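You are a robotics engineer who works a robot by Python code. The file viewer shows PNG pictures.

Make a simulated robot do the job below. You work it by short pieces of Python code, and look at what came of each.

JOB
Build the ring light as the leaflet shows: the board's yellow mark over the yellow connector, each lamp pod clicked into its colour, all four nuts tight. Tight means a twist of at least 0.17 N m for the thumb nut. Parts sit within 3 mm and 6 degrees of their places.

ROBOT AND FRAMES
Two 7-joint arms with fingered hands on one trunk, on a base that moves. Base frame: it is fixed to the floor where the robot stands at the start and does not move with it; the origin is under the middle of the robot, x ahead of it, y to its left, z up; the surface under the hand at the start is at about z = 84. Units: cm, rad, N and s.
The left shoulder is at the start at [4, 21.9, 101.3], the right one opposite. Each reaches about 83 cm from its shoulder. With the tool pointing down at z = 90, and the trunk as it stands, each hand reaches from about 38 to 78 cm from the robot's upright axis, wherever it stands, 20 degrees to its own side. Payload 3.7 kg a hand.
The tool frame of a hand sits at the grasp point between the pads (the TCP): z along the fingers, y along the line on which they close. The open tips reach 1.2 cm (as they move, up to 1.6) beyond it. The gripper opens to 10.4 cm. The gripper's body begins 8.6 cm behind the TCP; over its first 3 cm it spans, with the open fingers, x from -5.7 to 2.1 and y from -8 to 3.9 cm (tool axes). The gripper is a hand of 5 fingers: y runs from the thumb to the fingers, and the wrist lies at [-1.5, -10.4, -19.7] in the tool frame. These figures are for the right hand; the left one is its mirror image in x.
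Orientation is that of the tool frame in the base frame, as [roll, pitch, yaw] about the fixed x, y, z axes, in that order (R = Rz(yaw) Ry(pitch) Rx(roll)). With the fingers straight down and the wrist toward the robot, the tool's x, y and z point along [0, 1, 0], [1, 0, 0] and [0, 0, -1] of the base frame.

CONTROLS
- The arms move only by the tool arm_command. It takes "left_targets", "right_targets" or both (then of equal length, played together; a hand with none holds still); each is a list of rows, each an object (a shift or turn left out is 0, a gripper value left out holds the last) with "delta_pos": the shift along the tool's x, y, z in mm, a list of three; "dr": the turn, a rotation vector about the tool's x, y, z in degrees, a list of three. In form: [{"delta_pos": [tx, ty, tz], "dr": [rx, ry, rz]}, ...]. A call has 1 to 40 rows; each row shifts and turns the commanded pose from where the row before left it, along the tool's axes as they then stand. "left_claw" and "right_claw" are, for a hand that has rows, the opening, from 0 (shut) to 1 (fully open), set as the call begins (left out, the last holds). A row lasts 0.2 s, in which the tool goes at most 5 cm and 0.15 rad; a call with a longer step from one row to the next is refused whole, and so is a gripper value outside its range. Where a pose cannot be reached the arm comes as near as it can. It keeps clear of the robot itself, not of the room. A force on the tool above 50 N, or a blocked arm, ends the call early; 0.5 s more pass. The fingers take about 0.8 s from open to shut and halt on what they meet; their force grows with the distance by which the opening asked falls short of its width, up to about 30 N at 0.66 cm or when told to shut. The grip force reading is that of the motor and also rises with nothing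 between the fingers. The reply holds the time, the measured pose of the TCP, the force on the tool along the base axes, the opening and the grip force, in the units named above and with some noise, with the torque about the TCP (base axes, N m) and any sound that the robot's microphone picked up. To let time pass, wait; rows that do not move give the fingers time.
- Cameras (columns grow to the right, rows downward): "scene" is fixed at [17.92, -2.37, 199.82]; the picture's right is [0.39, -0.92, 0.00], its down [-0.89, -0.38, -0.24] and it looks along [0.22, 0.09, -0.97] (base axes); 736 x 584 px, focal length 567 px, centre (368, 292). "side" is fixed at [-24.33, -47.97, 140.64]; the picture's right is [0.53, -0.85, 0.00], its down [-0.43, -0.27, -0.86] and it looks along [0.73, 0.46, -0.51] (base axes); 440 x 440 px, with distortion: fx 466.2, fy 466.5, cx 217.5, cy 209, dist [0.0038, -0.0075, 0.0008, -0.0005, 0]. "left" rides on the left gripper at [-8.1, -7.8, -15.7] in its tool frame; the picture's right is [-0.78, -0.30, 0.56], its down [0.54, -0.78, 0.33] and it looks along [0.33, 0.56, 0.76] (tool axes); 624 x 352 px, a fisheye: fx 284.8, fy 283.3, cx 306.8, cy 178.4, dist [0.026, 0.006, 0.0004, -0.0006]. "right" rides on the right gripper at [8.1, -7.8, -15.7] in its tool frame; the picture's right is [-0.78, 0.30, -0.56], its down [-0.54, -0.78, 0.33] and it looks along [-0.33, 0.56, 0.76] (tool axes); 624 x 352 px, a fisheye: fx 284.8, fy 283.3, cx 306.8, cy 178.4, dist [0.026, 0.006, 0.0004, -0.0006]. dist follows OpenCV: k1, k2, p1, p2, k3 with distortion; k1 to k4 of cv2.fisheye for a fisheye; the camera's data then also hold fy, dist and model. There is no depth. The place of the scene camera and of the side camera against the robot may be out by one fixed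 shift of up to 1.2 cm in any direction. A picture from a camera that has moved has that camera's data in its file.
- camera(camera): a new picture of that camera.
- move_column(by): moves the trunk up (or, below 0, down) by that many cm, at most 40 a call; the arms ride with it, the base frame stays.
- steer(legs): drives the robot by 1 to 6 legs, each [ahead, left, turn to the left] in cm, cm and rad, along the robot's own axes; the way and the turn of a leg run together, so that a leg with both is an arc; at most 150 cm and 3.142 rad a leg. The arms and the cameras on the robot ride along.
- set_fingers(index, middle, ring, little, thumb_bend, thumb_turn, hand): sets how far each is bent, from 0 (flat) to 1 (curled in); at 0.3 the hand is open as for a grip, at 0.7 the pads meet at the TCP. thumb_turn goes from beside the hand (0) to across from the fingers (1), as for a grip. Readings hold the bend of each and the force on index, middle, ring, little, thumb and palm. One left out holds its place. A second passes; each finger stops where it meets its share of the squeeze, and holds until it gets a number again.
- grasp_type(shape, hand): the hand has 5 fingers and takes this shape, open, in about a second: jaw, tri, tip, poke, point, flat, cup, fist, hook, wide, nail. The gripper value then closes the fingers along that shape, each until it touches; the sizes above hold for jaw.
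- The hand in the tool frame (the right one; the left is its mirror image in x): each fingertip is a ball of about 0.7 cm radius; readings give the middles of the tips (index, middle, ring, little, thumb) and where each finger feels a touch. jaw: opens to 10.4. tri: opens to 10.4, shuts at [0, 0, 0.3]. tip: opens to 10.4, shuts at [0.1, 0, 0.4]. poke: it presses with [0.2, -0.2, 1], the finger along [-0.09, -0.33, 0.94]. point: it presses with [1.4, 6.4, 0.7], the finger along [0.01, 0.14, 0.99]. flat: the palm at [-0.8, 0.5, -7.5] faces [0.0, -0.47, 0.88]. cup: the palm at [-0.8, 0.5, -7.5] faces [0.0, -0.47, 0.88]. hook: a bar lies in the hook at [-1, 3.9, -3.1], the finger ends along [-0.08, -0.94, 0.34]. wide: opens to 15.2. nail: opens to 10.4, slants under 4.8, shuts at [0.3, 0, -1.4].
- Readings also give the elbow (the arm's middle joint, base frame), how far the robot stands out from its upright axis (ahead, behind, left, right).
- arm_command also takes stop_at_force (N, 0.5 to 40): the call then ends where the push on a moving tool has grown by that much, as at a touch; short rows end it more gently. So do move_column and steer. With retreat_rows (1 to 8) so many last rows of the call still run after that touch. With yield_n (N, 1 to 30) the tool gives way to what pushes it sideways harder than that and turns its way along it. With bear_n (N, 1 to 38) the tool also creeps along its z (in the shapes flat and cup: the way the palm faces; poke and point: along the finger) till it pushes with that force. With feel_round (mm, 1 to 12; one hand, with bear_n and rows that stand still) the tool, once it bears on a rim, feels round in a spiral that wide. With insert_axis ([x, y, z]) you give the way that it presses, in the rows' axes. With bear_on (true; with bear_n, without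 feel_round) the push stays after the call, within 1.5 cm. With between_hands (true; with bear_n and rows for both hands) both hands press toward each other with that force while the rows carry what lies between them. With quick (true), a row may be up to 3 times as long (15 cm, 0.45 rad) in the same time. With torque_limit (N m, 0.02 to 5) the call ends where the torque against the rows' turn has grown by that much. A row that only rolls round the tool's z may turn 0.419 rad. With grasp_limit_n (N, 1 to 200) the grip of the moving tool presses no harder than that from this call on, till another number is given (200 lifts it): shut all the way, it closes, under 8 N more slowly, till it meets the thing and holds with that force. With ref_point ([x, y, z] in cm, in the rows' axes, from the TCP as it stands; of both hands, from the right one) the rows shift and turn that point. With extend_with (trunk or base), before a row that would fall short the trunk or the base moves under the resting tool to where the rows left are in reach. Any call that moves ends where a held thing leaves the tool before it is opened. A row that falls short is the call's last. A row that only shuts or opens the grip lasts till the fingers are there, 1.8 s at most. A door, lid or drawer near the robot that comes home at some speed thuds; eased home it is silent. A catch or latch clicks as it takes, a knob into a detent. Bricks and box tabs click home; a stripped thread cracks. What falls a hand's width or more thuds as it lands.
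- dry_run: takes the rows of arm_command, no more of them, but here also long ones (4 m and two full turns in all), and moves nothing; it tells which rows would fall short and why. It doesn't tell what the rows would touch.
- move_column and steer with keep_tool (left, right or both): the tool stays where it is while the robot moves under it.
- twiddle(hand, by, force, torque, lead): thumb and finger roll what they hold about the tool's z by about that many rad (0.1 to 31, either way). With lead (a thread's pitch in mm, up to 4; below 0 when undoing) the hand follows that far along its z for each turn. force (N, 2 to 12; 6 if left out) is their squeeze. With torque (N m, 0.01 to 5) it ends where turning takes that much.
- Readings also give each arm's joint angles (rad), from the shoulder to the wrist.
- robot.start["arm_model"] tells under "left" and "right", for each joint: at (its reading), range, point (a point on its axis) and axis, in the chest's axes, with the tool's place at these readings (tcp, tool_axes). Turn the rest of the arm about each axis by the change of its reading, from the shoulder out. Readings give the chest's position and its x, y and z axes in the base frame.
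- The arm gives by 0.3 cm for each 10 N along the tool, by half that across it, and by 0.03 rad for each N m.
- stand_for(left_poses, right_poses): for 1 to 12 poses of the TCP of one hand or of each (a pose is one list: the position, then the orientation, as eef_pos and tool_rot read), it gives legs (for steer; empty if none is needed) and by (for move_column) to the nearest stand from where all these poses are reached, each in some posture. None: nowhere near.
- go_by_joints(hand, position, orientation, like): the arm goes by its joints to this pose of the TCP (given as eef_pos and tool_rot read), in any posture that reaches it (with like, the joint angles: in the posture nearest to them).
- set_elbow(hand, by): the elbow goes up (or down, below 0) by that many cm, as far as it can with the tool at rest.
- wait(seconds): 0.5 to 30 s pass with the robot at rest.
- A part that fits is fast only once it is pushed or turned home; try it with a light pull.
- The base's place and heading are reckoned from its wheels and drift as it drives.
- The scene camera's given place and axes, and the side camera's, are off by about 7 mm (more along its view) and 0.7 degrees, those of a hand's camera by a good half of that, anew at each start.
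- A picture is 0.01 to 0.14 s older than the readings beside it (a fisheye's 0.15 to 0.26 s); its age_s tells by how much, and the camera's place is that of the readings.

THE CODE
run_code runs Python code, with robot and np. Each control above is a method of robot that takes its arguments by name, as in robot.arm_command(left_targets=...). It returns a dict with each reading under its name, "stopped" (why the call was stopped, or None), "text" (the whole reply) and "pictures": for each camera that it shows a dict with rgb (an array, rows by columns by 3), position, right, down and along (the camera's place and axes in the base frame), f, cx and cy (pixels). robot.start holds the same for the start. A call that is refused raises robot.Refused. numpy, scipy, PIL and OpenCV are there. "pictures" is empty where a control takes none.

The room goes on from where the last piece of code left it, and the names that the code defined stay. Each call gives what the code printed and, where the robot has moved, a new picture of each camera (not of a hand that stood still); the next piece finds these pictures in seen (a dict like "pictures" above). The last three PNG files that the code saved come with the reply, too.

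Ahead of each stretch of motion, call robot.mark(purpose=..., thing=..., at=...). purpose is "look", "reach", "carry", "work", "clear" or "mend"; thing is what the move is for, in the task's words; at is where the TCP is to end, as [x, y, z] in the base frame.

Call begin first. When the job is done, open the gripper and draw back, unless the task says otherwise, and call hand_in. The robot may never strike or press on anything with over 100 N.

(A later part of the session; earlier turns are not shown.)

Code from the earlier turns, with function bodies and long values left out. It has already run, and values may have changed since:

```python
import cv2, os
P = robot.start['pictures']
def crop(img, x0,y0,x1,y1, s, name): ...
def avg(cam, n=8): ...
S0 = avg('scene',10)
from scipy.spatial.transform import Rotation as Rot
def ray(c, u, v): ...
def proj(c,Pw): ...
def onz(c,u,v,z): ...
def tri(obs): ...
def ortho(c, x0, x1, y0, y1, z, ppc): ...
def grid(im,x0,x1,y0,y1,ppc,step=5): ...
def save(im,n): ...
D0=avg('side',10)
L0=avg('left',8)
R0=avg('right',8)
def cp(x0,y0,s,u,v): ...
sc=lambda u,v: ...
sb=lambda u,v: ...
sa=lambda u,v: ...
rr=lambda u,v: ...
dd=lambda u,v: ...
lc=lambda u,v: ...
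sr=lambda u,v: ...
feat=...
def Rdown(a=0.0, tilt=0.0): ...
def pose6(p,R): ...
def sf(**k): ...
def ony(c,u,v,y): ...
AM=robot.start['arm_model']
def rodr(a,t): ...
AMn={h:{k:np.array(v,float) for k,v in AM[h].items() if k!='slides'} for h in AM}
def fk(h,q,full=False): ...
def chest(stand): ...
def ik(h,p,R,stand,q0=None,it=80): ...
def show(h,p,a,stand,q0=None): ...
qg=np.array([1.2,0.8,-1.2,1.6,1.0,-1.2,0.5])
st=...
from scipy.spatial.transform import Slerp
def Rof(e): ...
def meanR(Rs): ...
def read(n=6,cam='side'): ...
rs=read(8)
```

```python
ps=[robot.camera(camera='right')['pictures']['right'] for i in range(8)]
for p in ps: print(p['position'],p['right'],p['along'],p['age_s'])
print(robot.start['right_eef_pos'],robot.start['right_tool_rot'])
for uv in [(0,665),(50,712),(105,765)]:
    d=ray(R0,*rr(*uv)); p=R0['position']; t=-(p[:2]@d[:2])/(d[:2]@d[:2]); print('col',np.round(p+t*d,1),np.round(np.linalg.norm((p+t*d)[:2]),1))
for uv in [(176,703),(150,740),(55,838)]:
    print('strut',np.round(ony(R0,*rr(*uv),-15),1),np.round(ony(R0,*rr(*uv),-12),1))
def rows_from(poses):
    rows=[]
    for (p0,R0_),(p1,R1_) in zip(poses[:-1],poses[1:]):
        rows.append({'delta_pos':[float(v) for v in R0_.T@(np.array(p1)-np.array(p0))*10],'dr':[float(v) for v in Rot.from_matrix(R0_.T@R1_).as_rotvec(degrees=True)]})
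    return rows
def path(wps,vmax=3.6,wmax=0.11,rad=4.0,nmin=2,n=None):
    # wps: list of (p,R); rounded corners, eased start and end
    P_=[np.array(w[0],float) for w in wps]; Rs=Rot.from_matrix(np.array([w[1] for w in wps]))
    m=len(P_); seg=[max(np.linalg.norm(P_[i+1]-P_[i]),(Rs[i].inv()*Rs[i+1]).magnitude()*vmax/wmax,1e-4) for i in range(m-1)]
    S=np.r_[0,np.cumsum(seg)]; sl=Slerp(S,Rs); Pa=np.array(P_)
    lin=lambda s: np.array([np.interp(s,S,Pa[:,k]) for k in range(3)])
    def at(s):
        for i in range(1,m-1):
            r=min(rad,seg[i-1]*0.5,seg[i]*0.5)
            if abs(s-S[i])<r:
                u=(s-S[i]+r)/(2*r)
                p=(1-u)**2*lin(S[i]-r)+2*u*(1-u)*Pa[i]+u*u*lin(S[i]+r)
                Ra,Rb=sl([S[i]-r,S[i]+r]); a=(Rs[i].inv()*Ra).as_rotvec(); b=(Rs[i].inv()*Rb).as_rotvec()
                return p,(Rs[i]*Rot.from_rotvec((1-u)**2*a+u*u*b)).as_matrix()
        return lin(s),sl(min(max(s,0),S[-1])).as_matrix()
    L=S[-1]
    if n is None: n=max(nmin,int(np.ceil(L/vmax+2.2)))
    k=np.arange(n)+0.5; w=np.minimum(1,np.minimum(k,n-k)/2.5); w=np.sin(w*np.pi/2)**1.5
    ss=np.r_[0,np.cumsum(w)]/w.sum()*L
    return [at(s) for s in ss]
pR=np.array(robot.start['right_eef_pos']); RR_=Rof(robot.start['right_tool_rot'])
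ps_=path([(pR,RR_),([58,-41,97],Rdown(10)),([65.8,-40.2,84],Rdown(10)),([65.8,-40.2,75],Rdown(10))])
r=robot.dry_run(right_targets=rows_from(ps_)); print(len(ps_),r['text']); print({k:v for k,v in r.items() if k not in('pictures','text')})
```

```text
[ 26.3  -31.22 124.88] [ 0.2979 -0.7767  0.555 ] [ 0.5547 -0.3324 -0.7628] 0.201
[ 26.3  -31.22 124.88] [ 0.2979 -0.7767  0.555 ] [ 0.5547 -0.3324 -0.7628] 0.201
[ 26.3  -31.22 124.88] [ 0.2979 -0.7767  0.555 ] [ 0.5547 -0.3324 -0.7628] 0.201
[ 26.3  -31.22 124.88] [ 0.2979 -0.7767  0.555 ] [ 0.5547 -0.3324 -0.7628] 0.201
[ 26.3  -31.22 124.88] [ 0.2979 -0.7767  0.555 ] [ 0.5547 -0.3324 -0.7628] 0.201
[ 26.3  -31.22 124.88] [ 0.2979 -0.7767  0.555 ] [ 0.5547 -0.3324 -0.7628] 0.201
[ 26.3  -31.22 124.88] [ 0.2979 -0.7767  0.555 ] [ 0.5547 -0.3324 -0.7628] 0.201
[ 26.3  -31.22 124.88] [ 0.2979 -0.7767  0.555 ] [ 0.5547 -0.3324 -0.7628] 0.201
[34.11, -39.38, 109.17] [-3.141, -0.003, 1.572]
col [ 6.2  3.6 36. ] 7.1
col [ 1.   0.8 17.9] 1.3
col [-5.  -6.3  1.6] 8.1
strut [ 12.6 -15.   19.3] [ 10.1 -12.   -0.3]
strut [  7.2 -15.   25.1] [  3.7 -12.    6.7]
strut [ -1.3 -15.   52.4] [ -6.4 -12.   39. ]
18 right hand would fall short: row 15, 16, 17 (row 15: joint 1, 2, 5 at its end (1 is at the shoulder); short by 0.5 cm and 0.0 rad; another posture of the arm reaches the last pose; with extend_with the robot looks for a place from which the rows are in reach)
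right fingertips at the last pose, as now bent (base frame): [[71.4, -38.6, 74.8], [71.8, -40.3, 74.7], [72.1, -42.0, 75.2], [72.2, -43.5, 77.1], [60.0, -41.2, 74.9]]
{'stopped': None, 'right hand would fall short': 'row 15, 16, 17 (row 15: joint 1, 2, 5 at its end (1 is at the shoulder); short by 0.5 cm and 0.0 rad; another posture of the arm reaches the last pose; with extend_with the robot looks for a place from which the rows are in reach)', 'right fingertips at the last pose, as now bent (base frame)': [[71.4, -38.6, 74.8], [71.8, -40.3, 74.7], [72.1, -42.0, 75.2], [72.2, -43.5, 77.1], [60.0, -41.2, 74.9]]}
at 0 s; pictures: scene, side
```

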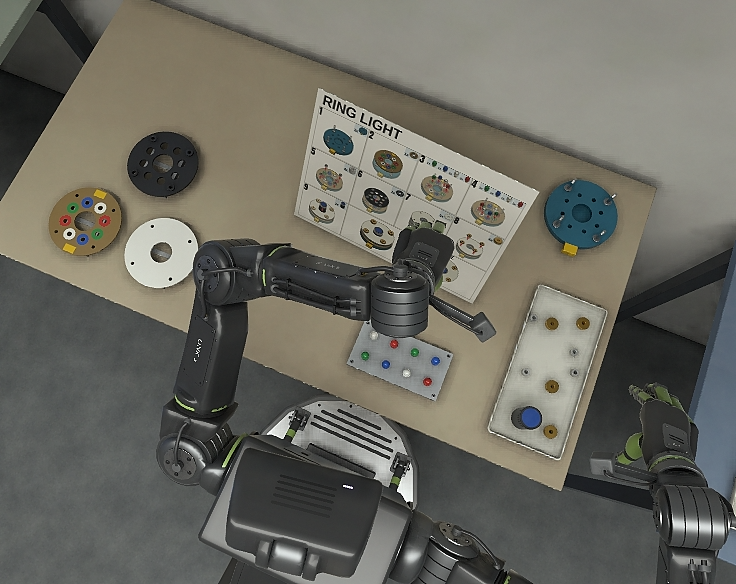

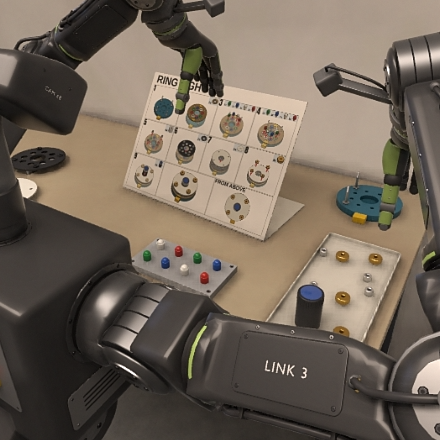

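```python
print('same picture twice:',np.array_equal(ps[0]['rgb'],ps[1]['rgb']),np.abs(S0['rgb'].astype(int)-P['scene']['rgb']).mean())
CAM={'right':np.array([8.1,-7.8,-15.7]),'left':np.array([-8.1,-7.8,-15.7])}
stF=(8,-3.5,15,10)
qT=show('right',[79,-27.5,95],25,stF,qg)
show('right',[82.2,-24.8,85.2],25,stF,qT)
q0=AMn['right']['at']; c0,cR=chest(stF)
for u in np.linspace(0,1,11):
    q=q0+(qT-q0)*u; p,R,pts,_=fk('right',q,True)
    print('%.1f'%u,'tcp',np.round(cR@p+c0),'cam',np.round(cR@(p+R@CAM['right'])+c0),'elbow',np.round(cR@pts[3]+c0),'wrist',np.round(cR@pts[5]+c0),'z',np.round(cR@R[:,2],2))
```

```text
same picture twice: False 0.711343092366488
right [79, -27.5, 95] 25 err 0.0 margin 0.83 [ 1.36  0.94 -1.07  1.13  1.35 -1.17 -0.06] elbow [ 43. -42. 108.] wrist [ 70. -33. 115.]
right [82.2, -24.8, 85.2] 25 err 0.0 margin 0.86 [ 1.2   0.76 -0.98  0.9   1.26 -1.01 -0.16] elbow [ 45. -38. 103.] wrist [ 73. -31. 105.]
0.0 tcp [ 51. -32. 119.] cam [ 41. -26. 135.] elbow [ 23. -53. 123.] wrist [ 41. -36. 139.] z [ 0. -0. -1.]
0.1 tcp [ 54. -35. 118.] cam [ 44. -31. 134.] elbow [ 23. -53. 120.] wrist [ 44. -41. 137.] z [ 0.02  0.1  -1.  ]
0.2 tcp [ 57. -38. 116.] cam [ 47. -34. 132.] elbow [ 25. -54. 117.] wrist [ 46. -44. 134.] z [ 0.03  0.18 -0.98]
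0.3 tcp [ 60. -39. 113.] cam [ 50. -36. 129.] elbow [ 26. -54. 114.] wrist [ 49. -47. 131.] z [ 0.03  0.24 -0.97]
0.4 tcp [ 63. -39. 109.] cam [ 53. -37. 126.] elbow [ 28. -53. 111.] wrist [ 52. -48. 127.] z [ 0.02  0.28 -0.96]
0.5 tcp [ 66. -39. 106.] cam [ 57. -37. 123.] elbow [ 30. -52. 109.] wrist [ 56. -48. 124.] z [ 0.    0.3  -0.95]
0.6 tcp [ 69. -37. 103.] cam [ 60. -36. 120.] elbow [ 33. -51. 108.] wrist [ 59. -47. 121.] z [-0.02  0.29 -0.96]
0.7 tcp [ 71. -35. 100.] cam [ 62. -34. 117.] elbow [ 36. -49. 107.] wrist [ 62. -44. 118.] z [-0.03  0.26 -0.97]
0.8 tcp [ 74. -33.  97.] cam [ 65. -31. 114.] elbow [ 38. -47. 107.] wrist [ 65. -41. 116.] z [-0.04  0.2  -0.98]
0.9 tcp [ 77. -30.  96.] cam [ 67. -27. 112.] elbow [ 41. -45. 107.] wrist [ 68. -37. 115.] z [-0.03  0.11 -0.99]
1.0 tcp [ 79. -27.  95.] cam [ 69. -23. 111.] elbow [ 43. -42. 108.] wrist [ 70. -33. 115.] z [-0.  0. -1.]
at 0 s; pictures: none, as the robot has not moved
```

```python
LOG=[]; ST={}
def upd(r,pr=True,hands=('left','right')):
    ST.update({k:v for k,v in r.items() if k not in('pictures',)}); LOG.append({k:v for k,v in r.items() if k!='pictures'})
    if pr: print(r['text'])
    return r
upd(robot.start,False)
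SH={'start':dict(scene=S0,side=D0,left=L0,right=R0,st=dict(ST))}
def snap(name,cams=('scene','side','left','right'),n=5):
    SH[name]={c:avg(c,n) for c in cams}; SH[name]['st']=dict(ST); return SH[name]
robot.mark(purpose='reach',thing='base',at=[79,-27.5,95])
r=upd(robot.move_column(by=10),False); print(r['stopped'])
r=upd(robot.steer(legs=[[7.5,-4.5,0.262]]))
s=snap('standF')
for c in ('scene','side'): print(s[c]['position'],s[c]['along'])
```

```text
None
time: 3.7
left_eef_pos: [49.61, 5.33, 124.75]
left_tool_rot: [-3.14, 0.0, 1.83]
left_wrist_force: [-0.4, -1.0, -0.2]
left_ft_torque: [0.0, -0.01, 0.0]
left_finger_gap: 10.35
left_grip_force: 0.2
left_shape: jaw
left_bend: [0.3, 0.3, 0.3, 0.3, 0.3, 0.97]
left_finger forces: [0.1, 0.0, 0.1, 0.1, 0.1, 0.1]
left_fingertips: [[-0.58, 5.85, 0.24], [1.12, 5.91, 0.39], [2.8, 6.01, 0.03], [4.3, 5.71, -1.96], [0.02, -5.89, 0.21]]
left_joint angles: [2.124, 0.127, -1.112, 1.415, 1.4, -1.995, 1.23]
left_elbow: [31.21, 27.59, 128.68]
right_eef_pos: [50.9, -32.75, 119.16]
right_tool_rot: [-3.141, -0.001, 1.827]
right_wrist_force: [0.7, 0.0, 0.1]
right_ft_torque: [-0.02, -0.02, 0.01]
right_finger_gap: 10.36
right_grip_force: 0.0
right_shape: jaw
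right_bend: [0.3, 0.3, 0.3, 0.3, 0.3, 0.97]
right_finger forces: [0.0, 0.0, 0.1, 0.1, 0.0, 0.1]
right_fingertips: [[0.61, 5.76, 0.28], [-1.11, 5.94, 0.44], [-2.92, 5.89, -0.05], [-4.32, 5.72, -1.84], [-0.02, -5.87, 0.22]]
right_joint angles: [0.356, 1.922, 0.389, 1.899, 1.915, -1.538, 0.442]
right_elbow: [22.64, -52.76, 122.9]
trunk travel left (down, up): [-35.0, 12.1]
robot x, y, heading: [7.2, -3.47, 0.256]
stands out: [50.3, 37.4, 31.1, 59.1]
chest position: [7.84, -3.58, 111.19]
chest axes: [[0.9673, 0.2538, -0.0011], [-0.2538, 0.9673, 0.002], [0.0016, -0.0017, 1.0]]
[ 17.93  -2.37 199.82] [ 0.2216  0.0946 -0.9705]
[-24.33 -47.97 140.64] [ 0.7286  0.4606 -0.5069]
at 4 s; pictures: scene, right, left, side
```

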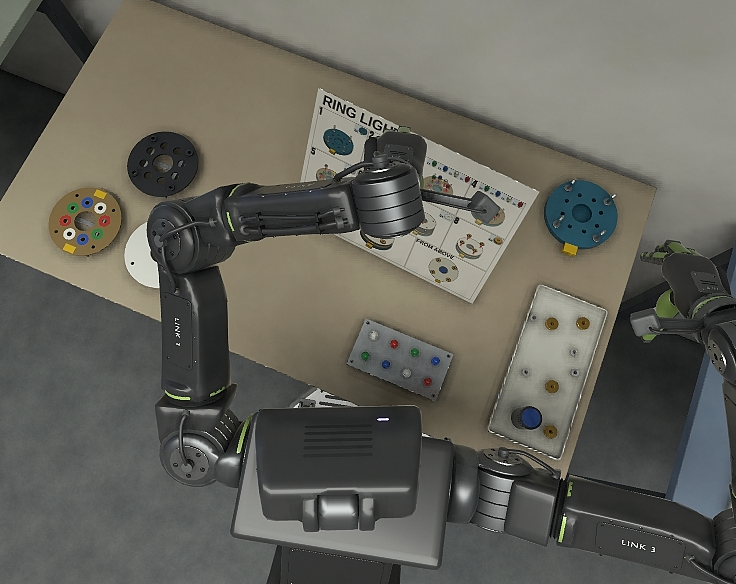

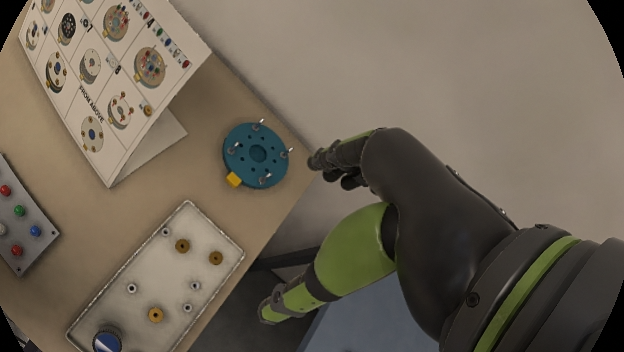

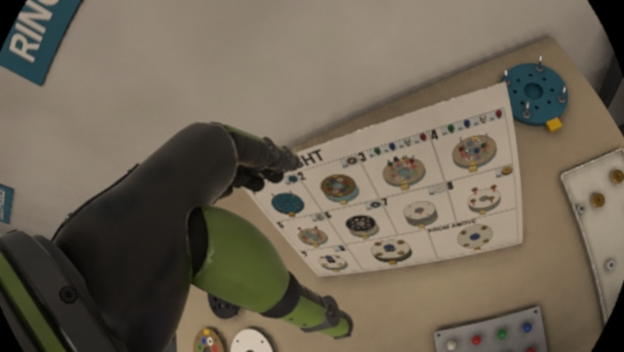

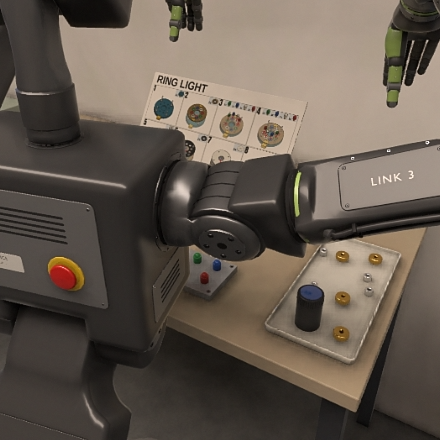

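```python
stF=(7.84,-3.58,np.degrees(0.256),10.09)
qT=show('right',[80,-27,96],25,stF,qg)
robot.mark(purpose='reach',thing='base',at=[80,-27,96])
ps6=pose6([80,-27,96],Rdown(25))
r=upd(robot.go_by_joints(hand='right',position=ps6[:3],orientation=ps6[3:],like=[float(v) for v in qT]))
s=snap('overbase',('scene','side','right','left'),6)
crop(s['right']['rgb'],0,0,624,352,2.4,'a.png')
```

```text
right [80, -27, 96] 25 err 0.0 margin 0.82 [ 1.4   0.88 -1.07  1.04  1.34 -1.19 -0.09] elbow [ 44. -41. 109.] wrist [ 71. -33. 116.]
time: 6.7
left_eef_pos: [49.58, 5.29, 124.78]
left_tool_rot: [-3.14, 0.0, 1.83]
left_wrist_force: [-0.2, 0.0, 0.1]
left_ft_torque: [0.01, -0.01, -0.01]
left_finger_gap: 10.35
left_grip_force: 0.0
left_shape: jaw
left_bend: [0.3, 0.3, 0.3, 0.3, 0.3, 0.97]
left_finger forces: [0.0, 0.0, 0.0, 0.1, 0.1, 0.1]
left_fingertips: [[-0.58, 5.85, 0.24], [1.12, 5.91, 0.39], [2.8, 6.01, 0.03], [4.3, 5.71, -1.96], [0.02, -5.89, 0.21]]
left_joint angles: [2.135, 0.126, -1.115, 1.41, 1.407, -1.995, 1.23]
left_elbow: [30.98, 27.86, 128.84]
right_eef_pos: [80.14, -27.18, 95.87]
right_tool_rot: [-3.139, 0.0, 2.004]
right_wrist_force: [-0.3, 0.5, -0.4]
right_ft_torque: [-0.02, 0.01, 0.01]
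right_finger_gap: 10.36
right_grip_force: 0.2
right_shape: jaw
right_bend: [0.3, 0.3, 0.3, 0.3, 0.3, 0.97]
right_finger forces: [0.0, 0.1, 0.0, 0.1, 0.0, 0.0]
right_fingertips: [[0.61, 5.76, 0.28], [-1.11, 5.94, 0.44], [-2.92, 5.89, -0.05], [-4.32, 5.72, -1.84], [-0.02, -5.87, 0.22]]
right_joint angles: [1.422, 0.887, -1.096, 1.047, 1.349, -1.187, -0.079]
right_elbow: [43.63, -40.63, 108.98]
trunk travel left (down, up): [-35.0, 12.1]
robot x, y, heading: [7.19, -3.48, 0.256]
stands out: [71.9, 37.4, 31.1, 52.8]
chest position: [8.05, -3.42, 111.13]
chest axes: [[0.9673, 0.2537, -0.0024], [-0.2537, 0.9673, 0.0018], [0.0028, -0.0012, 1.0]]
at 7 s; pictures: scene, right, side, a.png
```

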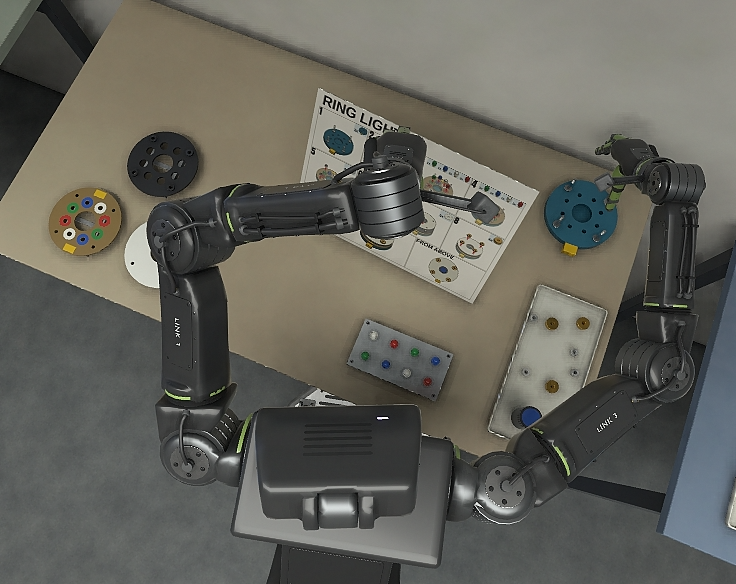

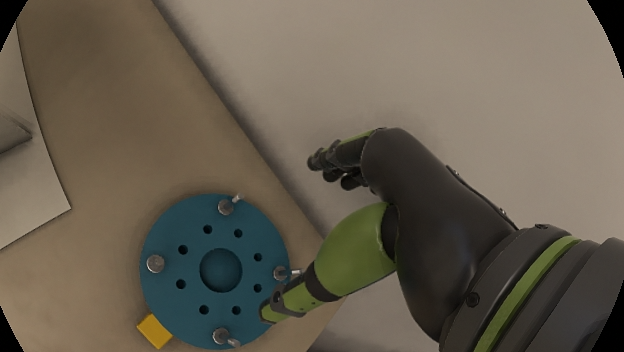

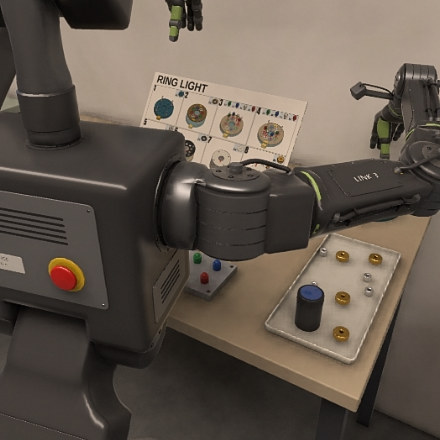

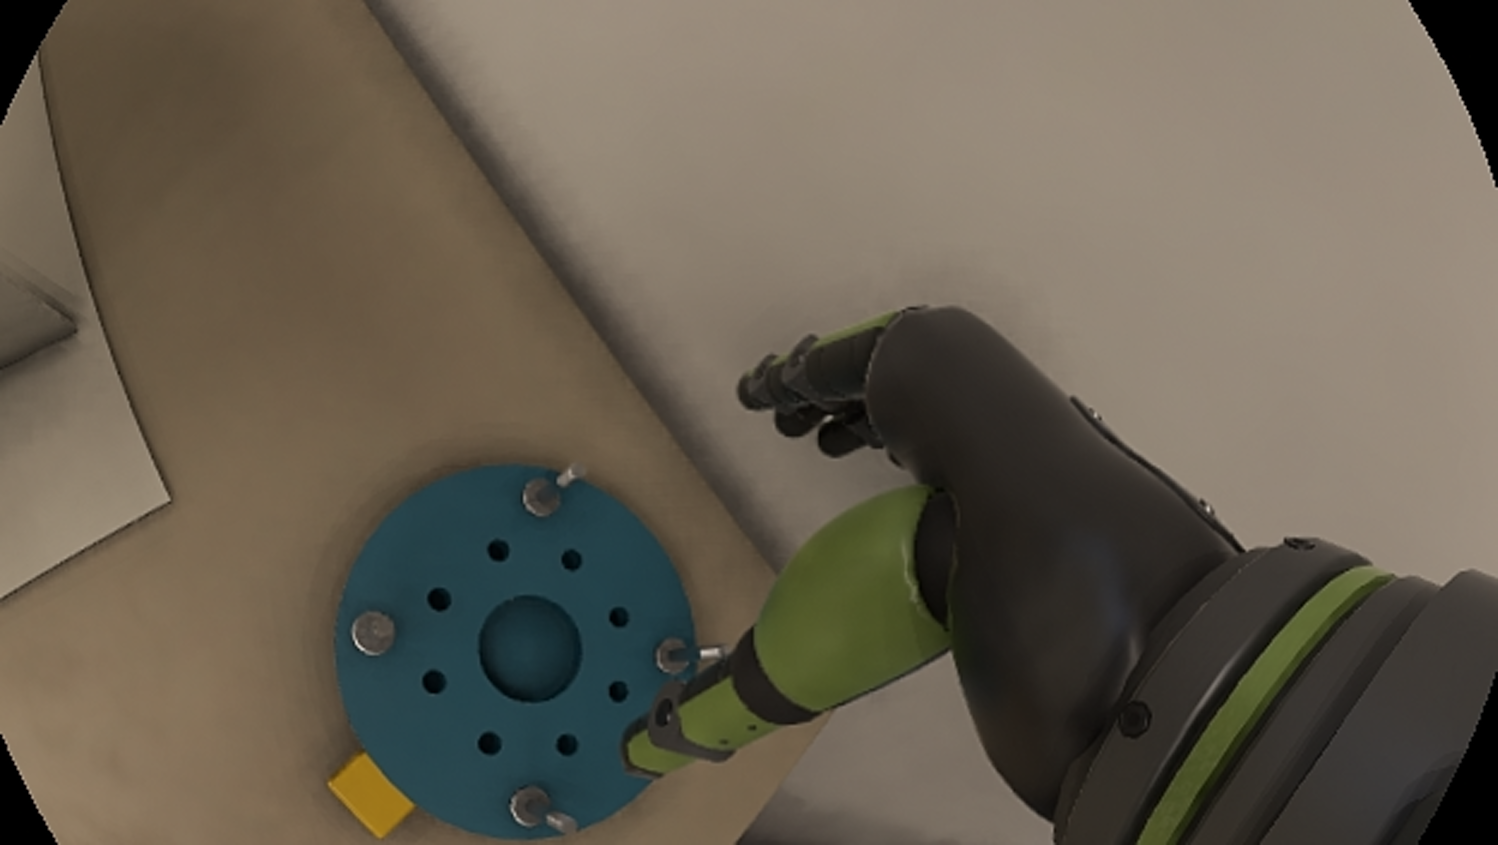

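```python
def gray(c): return c.get('f32',c['rgb'].astype(np.float32)).mean(2)
def blob(c,u,v,r,dark=True,img=None,it=3,frac=0.5):
    g=gray(c) if img is None else img
    for k in range(it):
        R_=int(np.ceil(r))+2; x0=int(round(u))-R_; y0=int(round(v))-R_
        if x0<0 or y0<0 or x0+2*R_+1>g.shape[1] or y0+2*R_+1>g.shape[0]: return None
        w=g[y0:y0+2*R_+1,x0:x0+2*R_+1]; w=cv2.resize(w,None,fx=4,fy=4,interpolation=cv2.INTER_CUBIC)
        yy,xx=np.mgrid[:w.shape[0],:w.shape[1]]; xx=(xx+0.5)/4-0.5+x0; yy=(yy+0.5)/4-0.5+y0
        d=np.hypot(xx-u,yy-v); w=w if not dark else -w
        bg=np.median(w[(d>r*0.85)&(d<r*1.15)]); pk=np.percentile(w[d<r],97)
        ww=np.clip((w-bg)/(pk-bg+1e-6)-(frac-0.2),0,0.4)*(d<r)
        if ww.sum()<=0: return None
        u=(ww*xx).sum()/ww.sum(); v=(ww*yy).sum()/ww.sum()
    return float(u),float(v)
CAL={k:np.zeros(6) for k in('scene','side','left','right')}
def corr(c,x,extra=None):
    M=np.stack([c['right'],c['down'],c['along']],1); U,_,Vt=np.linalg.svd(M); M=U@Vt
    p=c['position']+M@x[:3]; M=M@Rot.from_rotvec(x[3:6]).as_matrix()
    if extra is not None:
        Rz=Rot.from_euler('z',extra[2]).as_matrix(); p=Rz@p+[extra[0],extra[1],0]; M=Rz@M
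    q=dict(c); q['position']=p; q['right'],q['down'],q['along']=M.T; return q
def marks(c,pts,x0,y0,x1,y1,s,name=None,col=(255,0,255)):
    im=cv2.resize(c['rgb'][y0:y1,x0:x1],None,fx=s,fy=s,interpolation=cv2.INTER_CUBIC)
    for p in pts:
        if p is None: continue
        cv2.drawMarker(im,(int(round((p[0]-x0+0.5)*s-0.5)),int(round((p[1]-y0+0.5)*s-0.5))),col,cv2.MARKER_CROSS,9,1)
    if name: save(im,name)
    return im
OBS=[] # (shot,cam,feature,u,v,sigma)
def add(shot,cam,f,uv,sg=0.4):
    if uv is not None: OBS.append((shot,cam,f,uv[0],uv[1],sg))
# base holes, k=0..7 at angle 22.5+45k (ccw from +x)
hs={('start','scene'):[sb(537,316),sb(422,367),sb(383,480),sb(449,596),sb(576,642),sb(692,593),sb(729,475),sb(664,360)],
    ('overbase','right'):[rr(571,560),rr(498,550),rr(439,599),rr(434,682),rr(489,743),rr(567,745),rr(618,691),rr(618,617)],
    ('start','side'):[cp(325,160,14,582,440),cp(325,160,14,424,462),cp(325,160,14,372,538),cp(325,160,14,469,628),cp(325,160,14,657,673),None,None,cp(325,160,14,765,482)],
    ('start','left'):[lc(1072,172),lc(1062,224),None,lc(1180,260),lc(1240,217),lc(1246,161),lc(1198,127),lc(1128,132)]}
for (sh,cam),l in hs.items():
    c=SH[sh][cam]; pts=[]
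    for k,uv in enumerate(l):
        if uv is None: continue
        b=blob(c,*uv,7.5 if cam=='right' else 3.2); pts.append(b)
        print(sh,cam,k,np.round(onz(c,*b,85.4),2))
for sh,cam in [('start','right'),('standF','right'),('standF','left')]:
    c=SH[sh][cam]; u,v=proj(c,[77.6,-26.9,85.4]); u=int(u);v=int(v)
    marks(c,[],u-45,max(0,v-45),u+45,v+45,10,{'start':'a','standF':'b' if cam=='right' else 'c'}[sh]+'.png'); print(sh,cam,u-45,max(0,v-45))
```

```text
start scene 0 [ 82.04 -24.85  85.4 ]
start scene 1 [ 79.72 -22.69  85.4 ]
start scene 2 [ 76.56 -22.78  85.4 ]
start scene 3 [ 74.36 -25.13  85.4 ]
start scene 4 [ 74.45 -28.29  85.4 ]
start scene 5 [ 76.75 -30.44  85.4 ]
start scene 6 [ 79.95 -30.32  85.4 ]
start scene 7 [ 82.14 -28.02  85.4 ]
overbase right 0 [ 80.49 -25.27  85.4 ]
overbase right 1 [ 78.21 -23.18  85.4 ]
overbase right 2 [ 75.13 -23.31  85.4 ]
overbase right 3 [ 73.03 -25.58  85.4 ]
overbase right 4 [ 73.15 -28.66  85.4 ]
overbase right 5 [ 75.42 -30.74  85.4 ]
overbase right 6 [ 78.5  -30.61  85.4 ]
overbase right 7 [ 80.59 -28.35  85.4 ]
start side 0 [ 82.48 -24.45  85.4 ]
start side 1 [ 80.18 -22.32  85.4 ]
start side 2 [ 76.97 -22.46  85.4 ]
start side 3 [ 74.76 -24.85  85.4 ]
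start side 4 [ 74.95 -28.01  85.4 ]
start side 7 [ 82.63 -27.69  85.4 ]
start left 0 [ 81.4  -25.93  85.4 ]
start left 1 [ 79.05 -23.76  85.4 ]
start left 3 [ 73.61 -26.25  85.4 ]
start left 4 [ 73.72 -29.5   85.4 ]
start left 5 [ 76.06 -31.68  85.4 ]
start left 6 [ 79.35 -31.53  85.4 ]
start left 7 [ 81.52 -29.15  85.4 ]
start right 215 0
standF right 215 106
standF left 482 45
at 7 s; pictures: a.png, b.png, c.png
```

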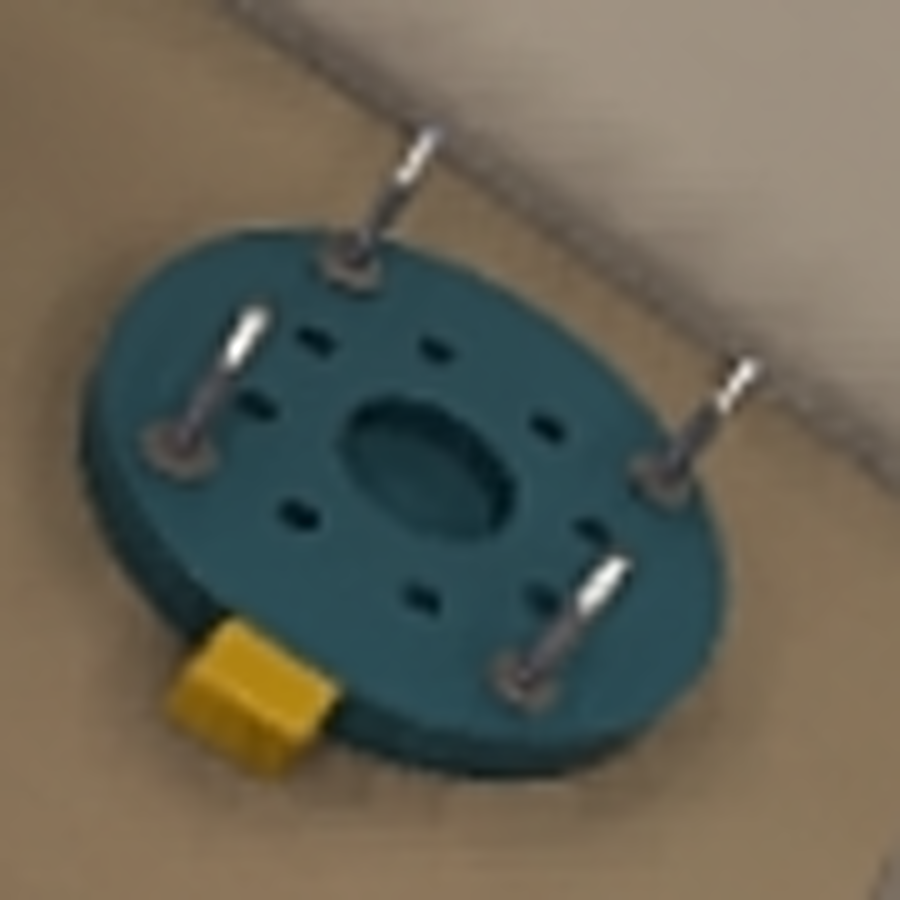

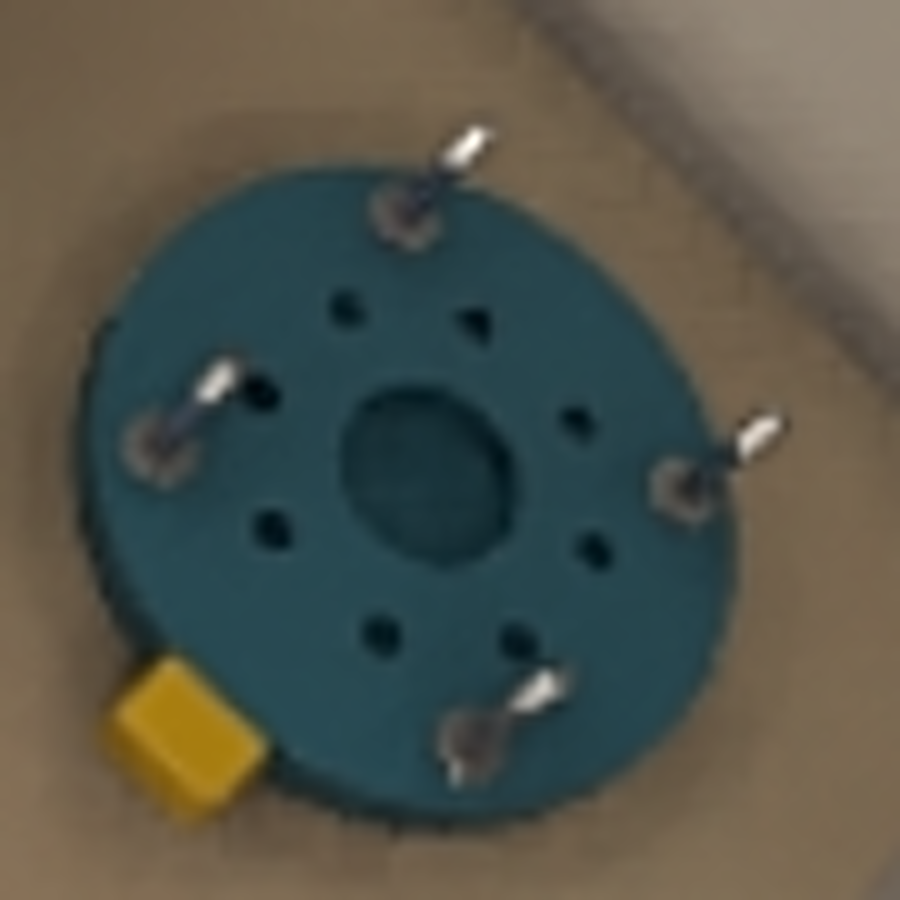

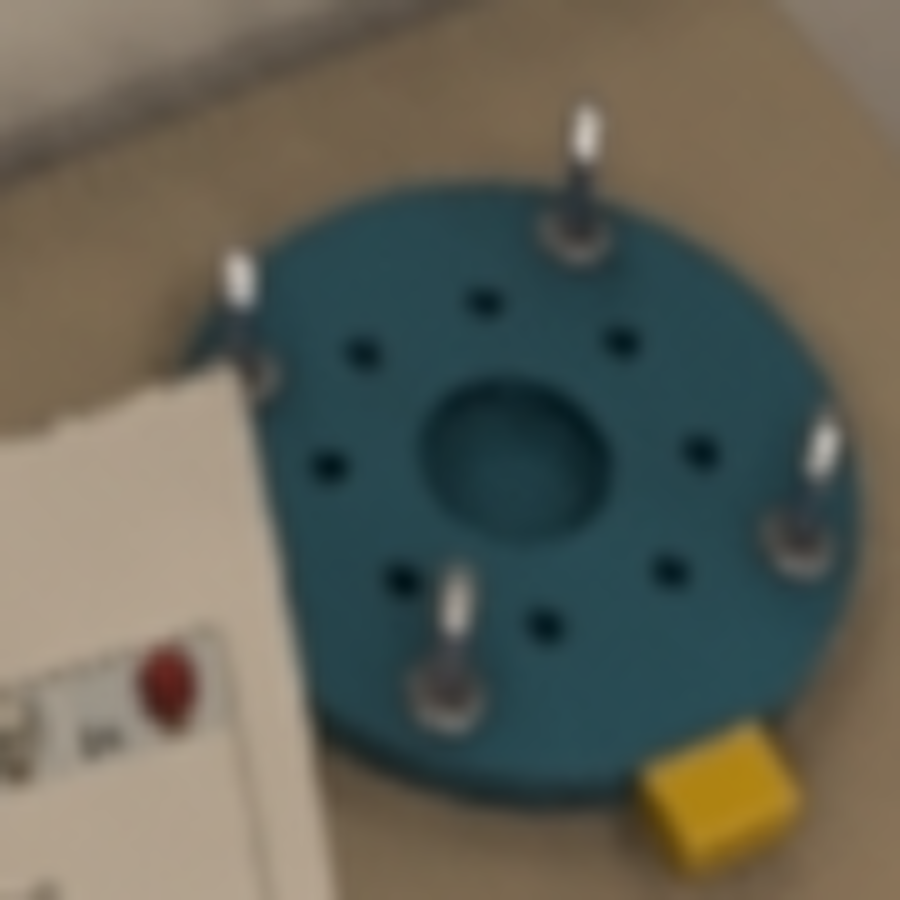

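```python
hs[('start','right')]=[cp(215,0,10,*p) if p else None for p in [(437,349),(316,340),(257,405),(299,516),(423,599),(543,599),(592,529),(547,428)]]
hs[('standF','right')]=[cp(215,106,10,*p) if p else None for p in [(477,322),(346,309),None,(272,531),(381,635),(518,641),(594,550),(577,421)]]
hs[('standF','left')]=[cp(482,45,10,*p) if p else None for p in [(364,353),(329,466),None,(545,626),(670,571),(701,452),(621,342),(485,303)]]
OBS=[]
for (sh,cam),l in hs.items():
    c=SH[sh][cam]
    for k,uv in enumerate(l):
        if uv is None: continue
        add(sh,cam,'bh%d'%k,blob(c,*uv,7.5 if sh=='overbase' else 3.0),0.3)
def tipcircles(c,h,tips,s,x0,y0,x1,y1,cal=None):
    cc=toolcam(h,c,cal)
    im=cv2.resize(c['rgb'][y0:y1,x0:x1],None,fx=s,fy=s,interpolation=cv2.INTER_CUBIC); im=np.clip(255*(im/255.)**0.6,0,255).astype(np.uint8)
    for t in tips:
        t=np.array(t); uv=proj(cc,t); d=np.linalg.norm(t-cc['position']); rpx=0.7/d*cc['f']
        cv2.circle(im,(int((uv[0]-x0+0.5)*s),int((uv[1]-y0+0.5)*s)),int(rpx*s),(255,0,255),1)
    return im
TC={}
for h,c in (('left',L0),('right',R0)):
    p=np.array(robot.start[h+'_eef_pos']); R=Rof(robot.start[h+'_tool_rot'])
    TC[h]=dict(position=R.T@(c['position']-p),right=R.T@c['right'],down=R.T@c['down'],along=R.T@c['along']); print(h,TC[h])
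def toolcam(h,c,cal=None):
    q=dict(c); q.update(TC[h]); return corr(q,CAL[h] if cal is None else cal)
save(tipcircles(SH['overbase']['right'],'right',ST['right_fingertips'],7,240,130,400,340),'a.png')
save(tipcircles(SH['standF']['left'],'left',ST['left_fingertips'],7,210,130,370,345),'b.png')
crop(SH['standF']['right']['rgb'],0,140,260,352,5,'c.png')
```

```text
left {'position': array([ -8.17471891,  -7.96069323, -15.73759619]), 'right': array([-0.77600099, -0.29488921,  0.5574907 ]), 'down': array([ 0.53500306, -0.7757917 ,  0.33444765]), 'along': array([0.33387005, 0.55787494, 0.75979043])}
right {'position': array([  8.21648794,  -7.80946702, -15.6807956 ]), 'right': array([-0.77538952,  0.29663454, -0.55750457]), 'down': array([-0.53525747, -0.77734781,  0.33065647]), 'along': array([-0.33535433,  0.55475088,  0.76146873])}
at 7 s; pictures: a.png, b.png, c.png
```

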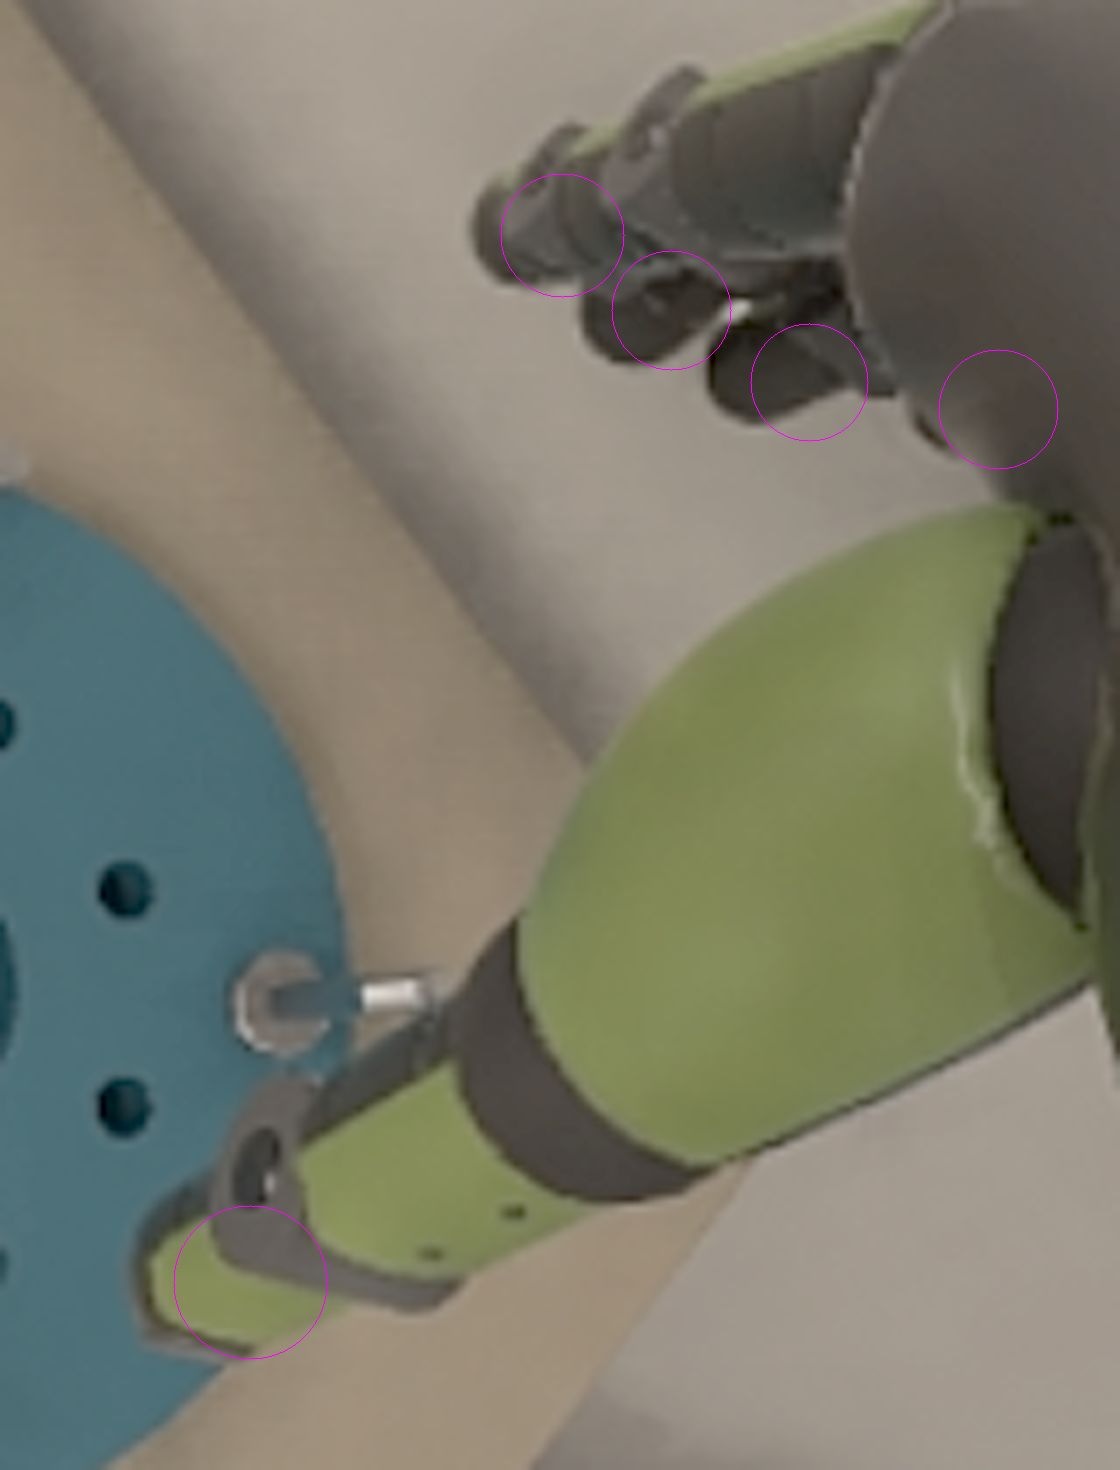

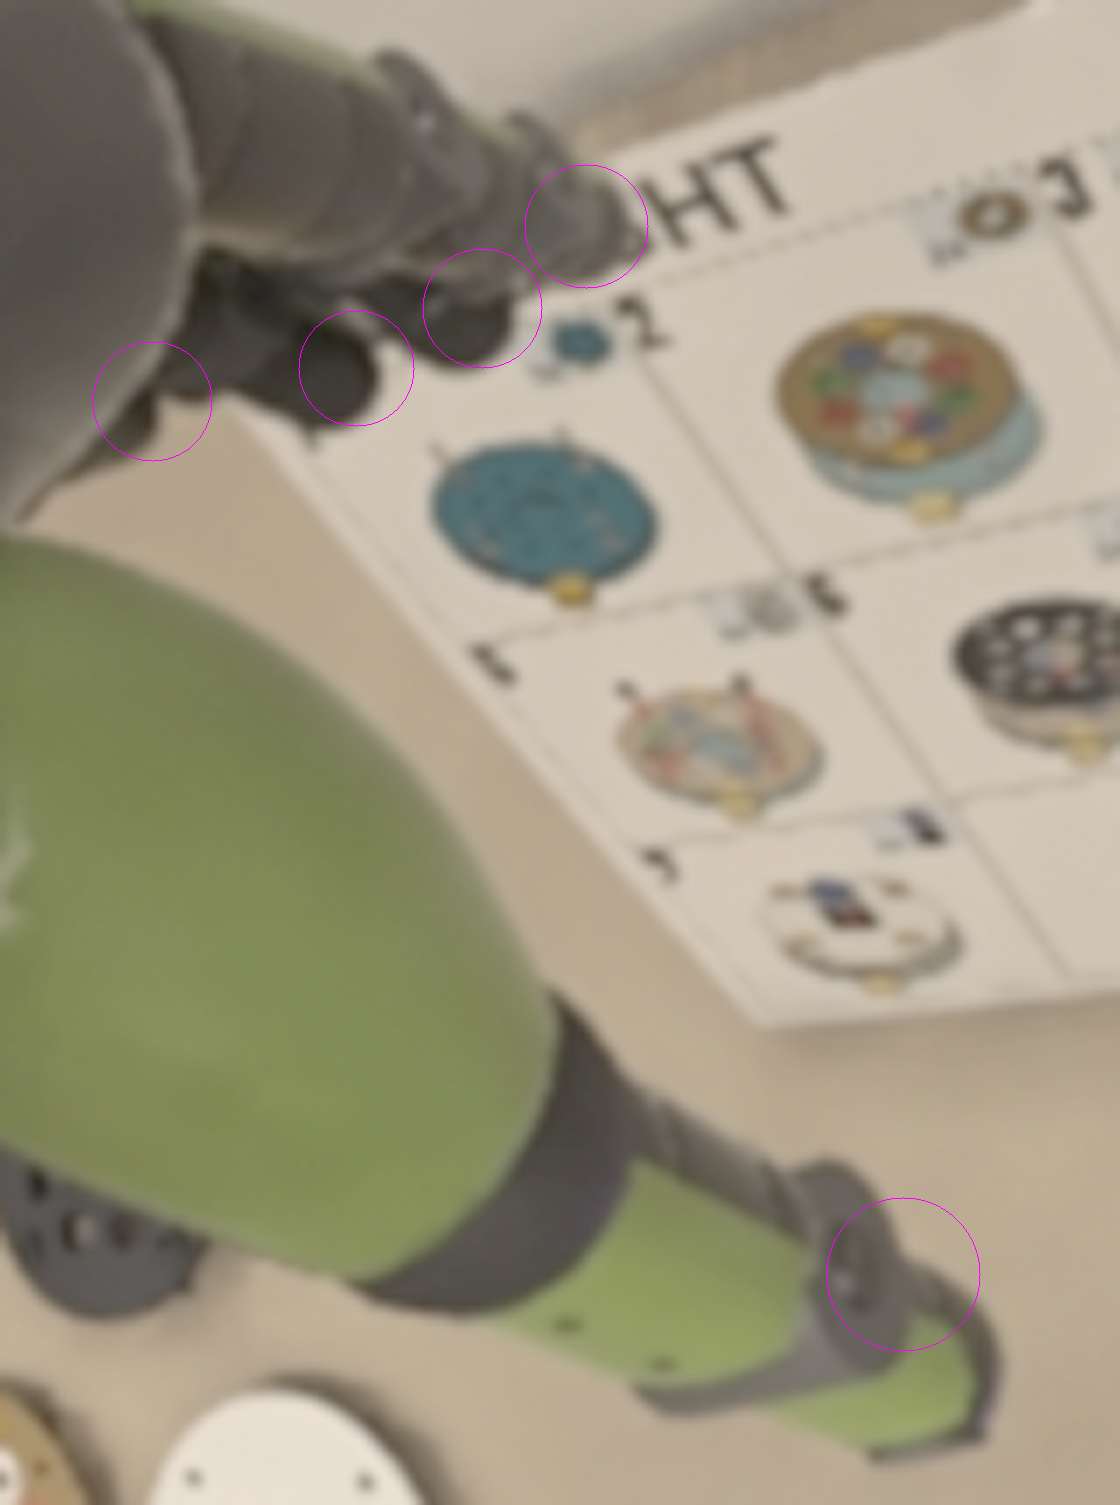

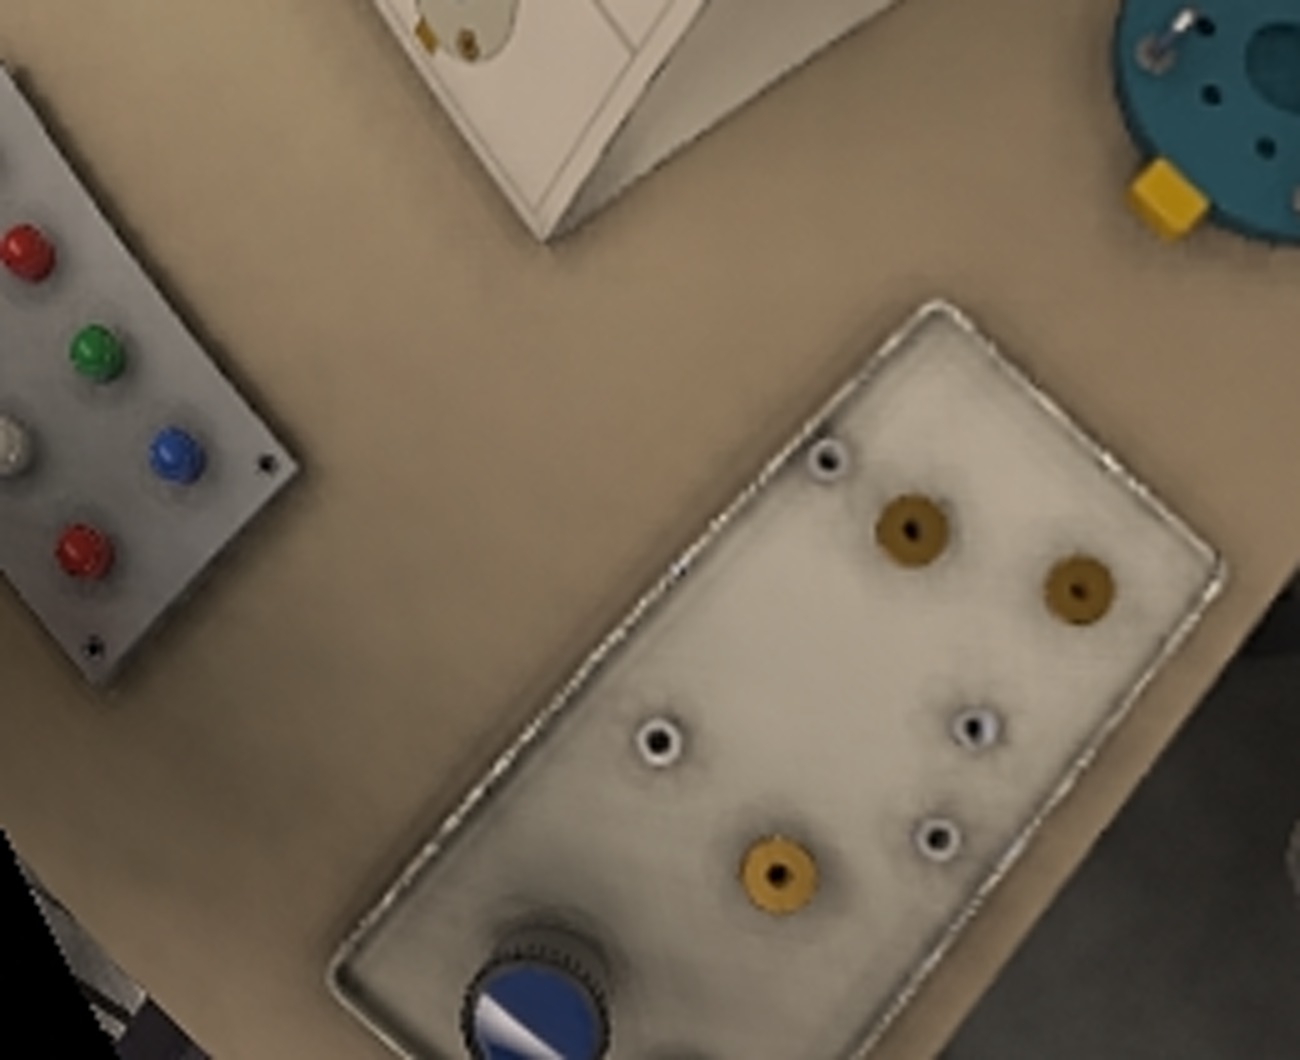

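```python
for sh in SH:
    for h in ('left','right'):
        c=SH[sh][h]; st=SH[sh]['st']; p=np.array(st[h+'_eef_pos']); R=Rof(st[h+'_tool_rot'])
        print(sh,h,np.round(R.T@(c['position']-p),2),np.round(R.T@c['right'],4),np.round(R.T@c['along'],4))
rF=lambda u,v: cp(0,140,5,u,v)
def addb(sh,cam,f,uv,r,sg=0.4,dark=True):
    b=blob(SH[sh][cam],*uv,r,dark); 
    if b is None or np.hypot(b[0]-uv[0],b[1]-uv[1])>1.2: print('poor',sh,cam,f,b,uv); b=uv; sg=0.8
    add(sh,cam,f,b,sg)
nm={id(S0):'scene',id(R0):'right',id(D0):'side',id(L0):'left'}
for f in ['nutA','nutB','nutC','nutD','sp1','sp2','sp3','sp4','rack_fr','rack_nr']:
    for c,u,v in feat[f]: addb('start',nm[id(c)],f,(u,v),2.6,0.5)
for f in ['lens','leaf_br','leaf_tr','leaf_tl','leaf_bl','tab_nr','tray_fl','tray_fr']:
    for c,u,v in feat[f]: add('start',nm[id(c)],f,(u,v),0.8)
for f,uv in dict(nutA=(912,530),nutB=(1079,591),nutC=(778,874),sp1=(828,460),sp2=(973,728),sp3=(937,838),sp4=(659,741),rack_fr=(266,464),rack_nr=(94,649)).items(): addb('standF','right',f,rF(*uv),2.8,0.4)
add('standF','right','leaf_br',rF(543,241),0.8); add('standF','left','leaf_tr',cp(482,45,10,236,368),0.6)
crop(L0['rgb'],370,60,624,352,5,'a.png'); crop(SH['standF']['left']['rgb'],420,140,624,352,6,'b.png')
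```

```text
start left [ -8.17  -7.96 -15.74] [-0.776  -0.2949  0.5575] [0.3339 0.5579 0.7598]
start right [  8.22  -7.81 -15.68] [-0.7754  0.2966 -0.5575] [-0.3354  0.5548  0.7615]
standF left [ -8.13  -7.83 -15.81] [-0.7749 -0.2971  0.5581] [0.3345 0.5565 0.7606]
standF right [  8.12  -7.73 -15.57] [-0.7768  0.2966 -0.5557] [-0.3325  0.5561  0.7616]
overbase left [ -8.12  -7.82 -15.81] [-0.7749 -0.2969  0.5582] [0.3343 0.5569 0.7603]
overbase right [  8.24  -7.71 -15.55] [-0.7765  0.2939 -0.5575] [-0.3352  0.5565  0.7603]
poor start right nutD (178.90828723633172, 262.13913017188844) (180.125, 261.7916666666667)
at 7 s; pictures: a.png, b.png
```

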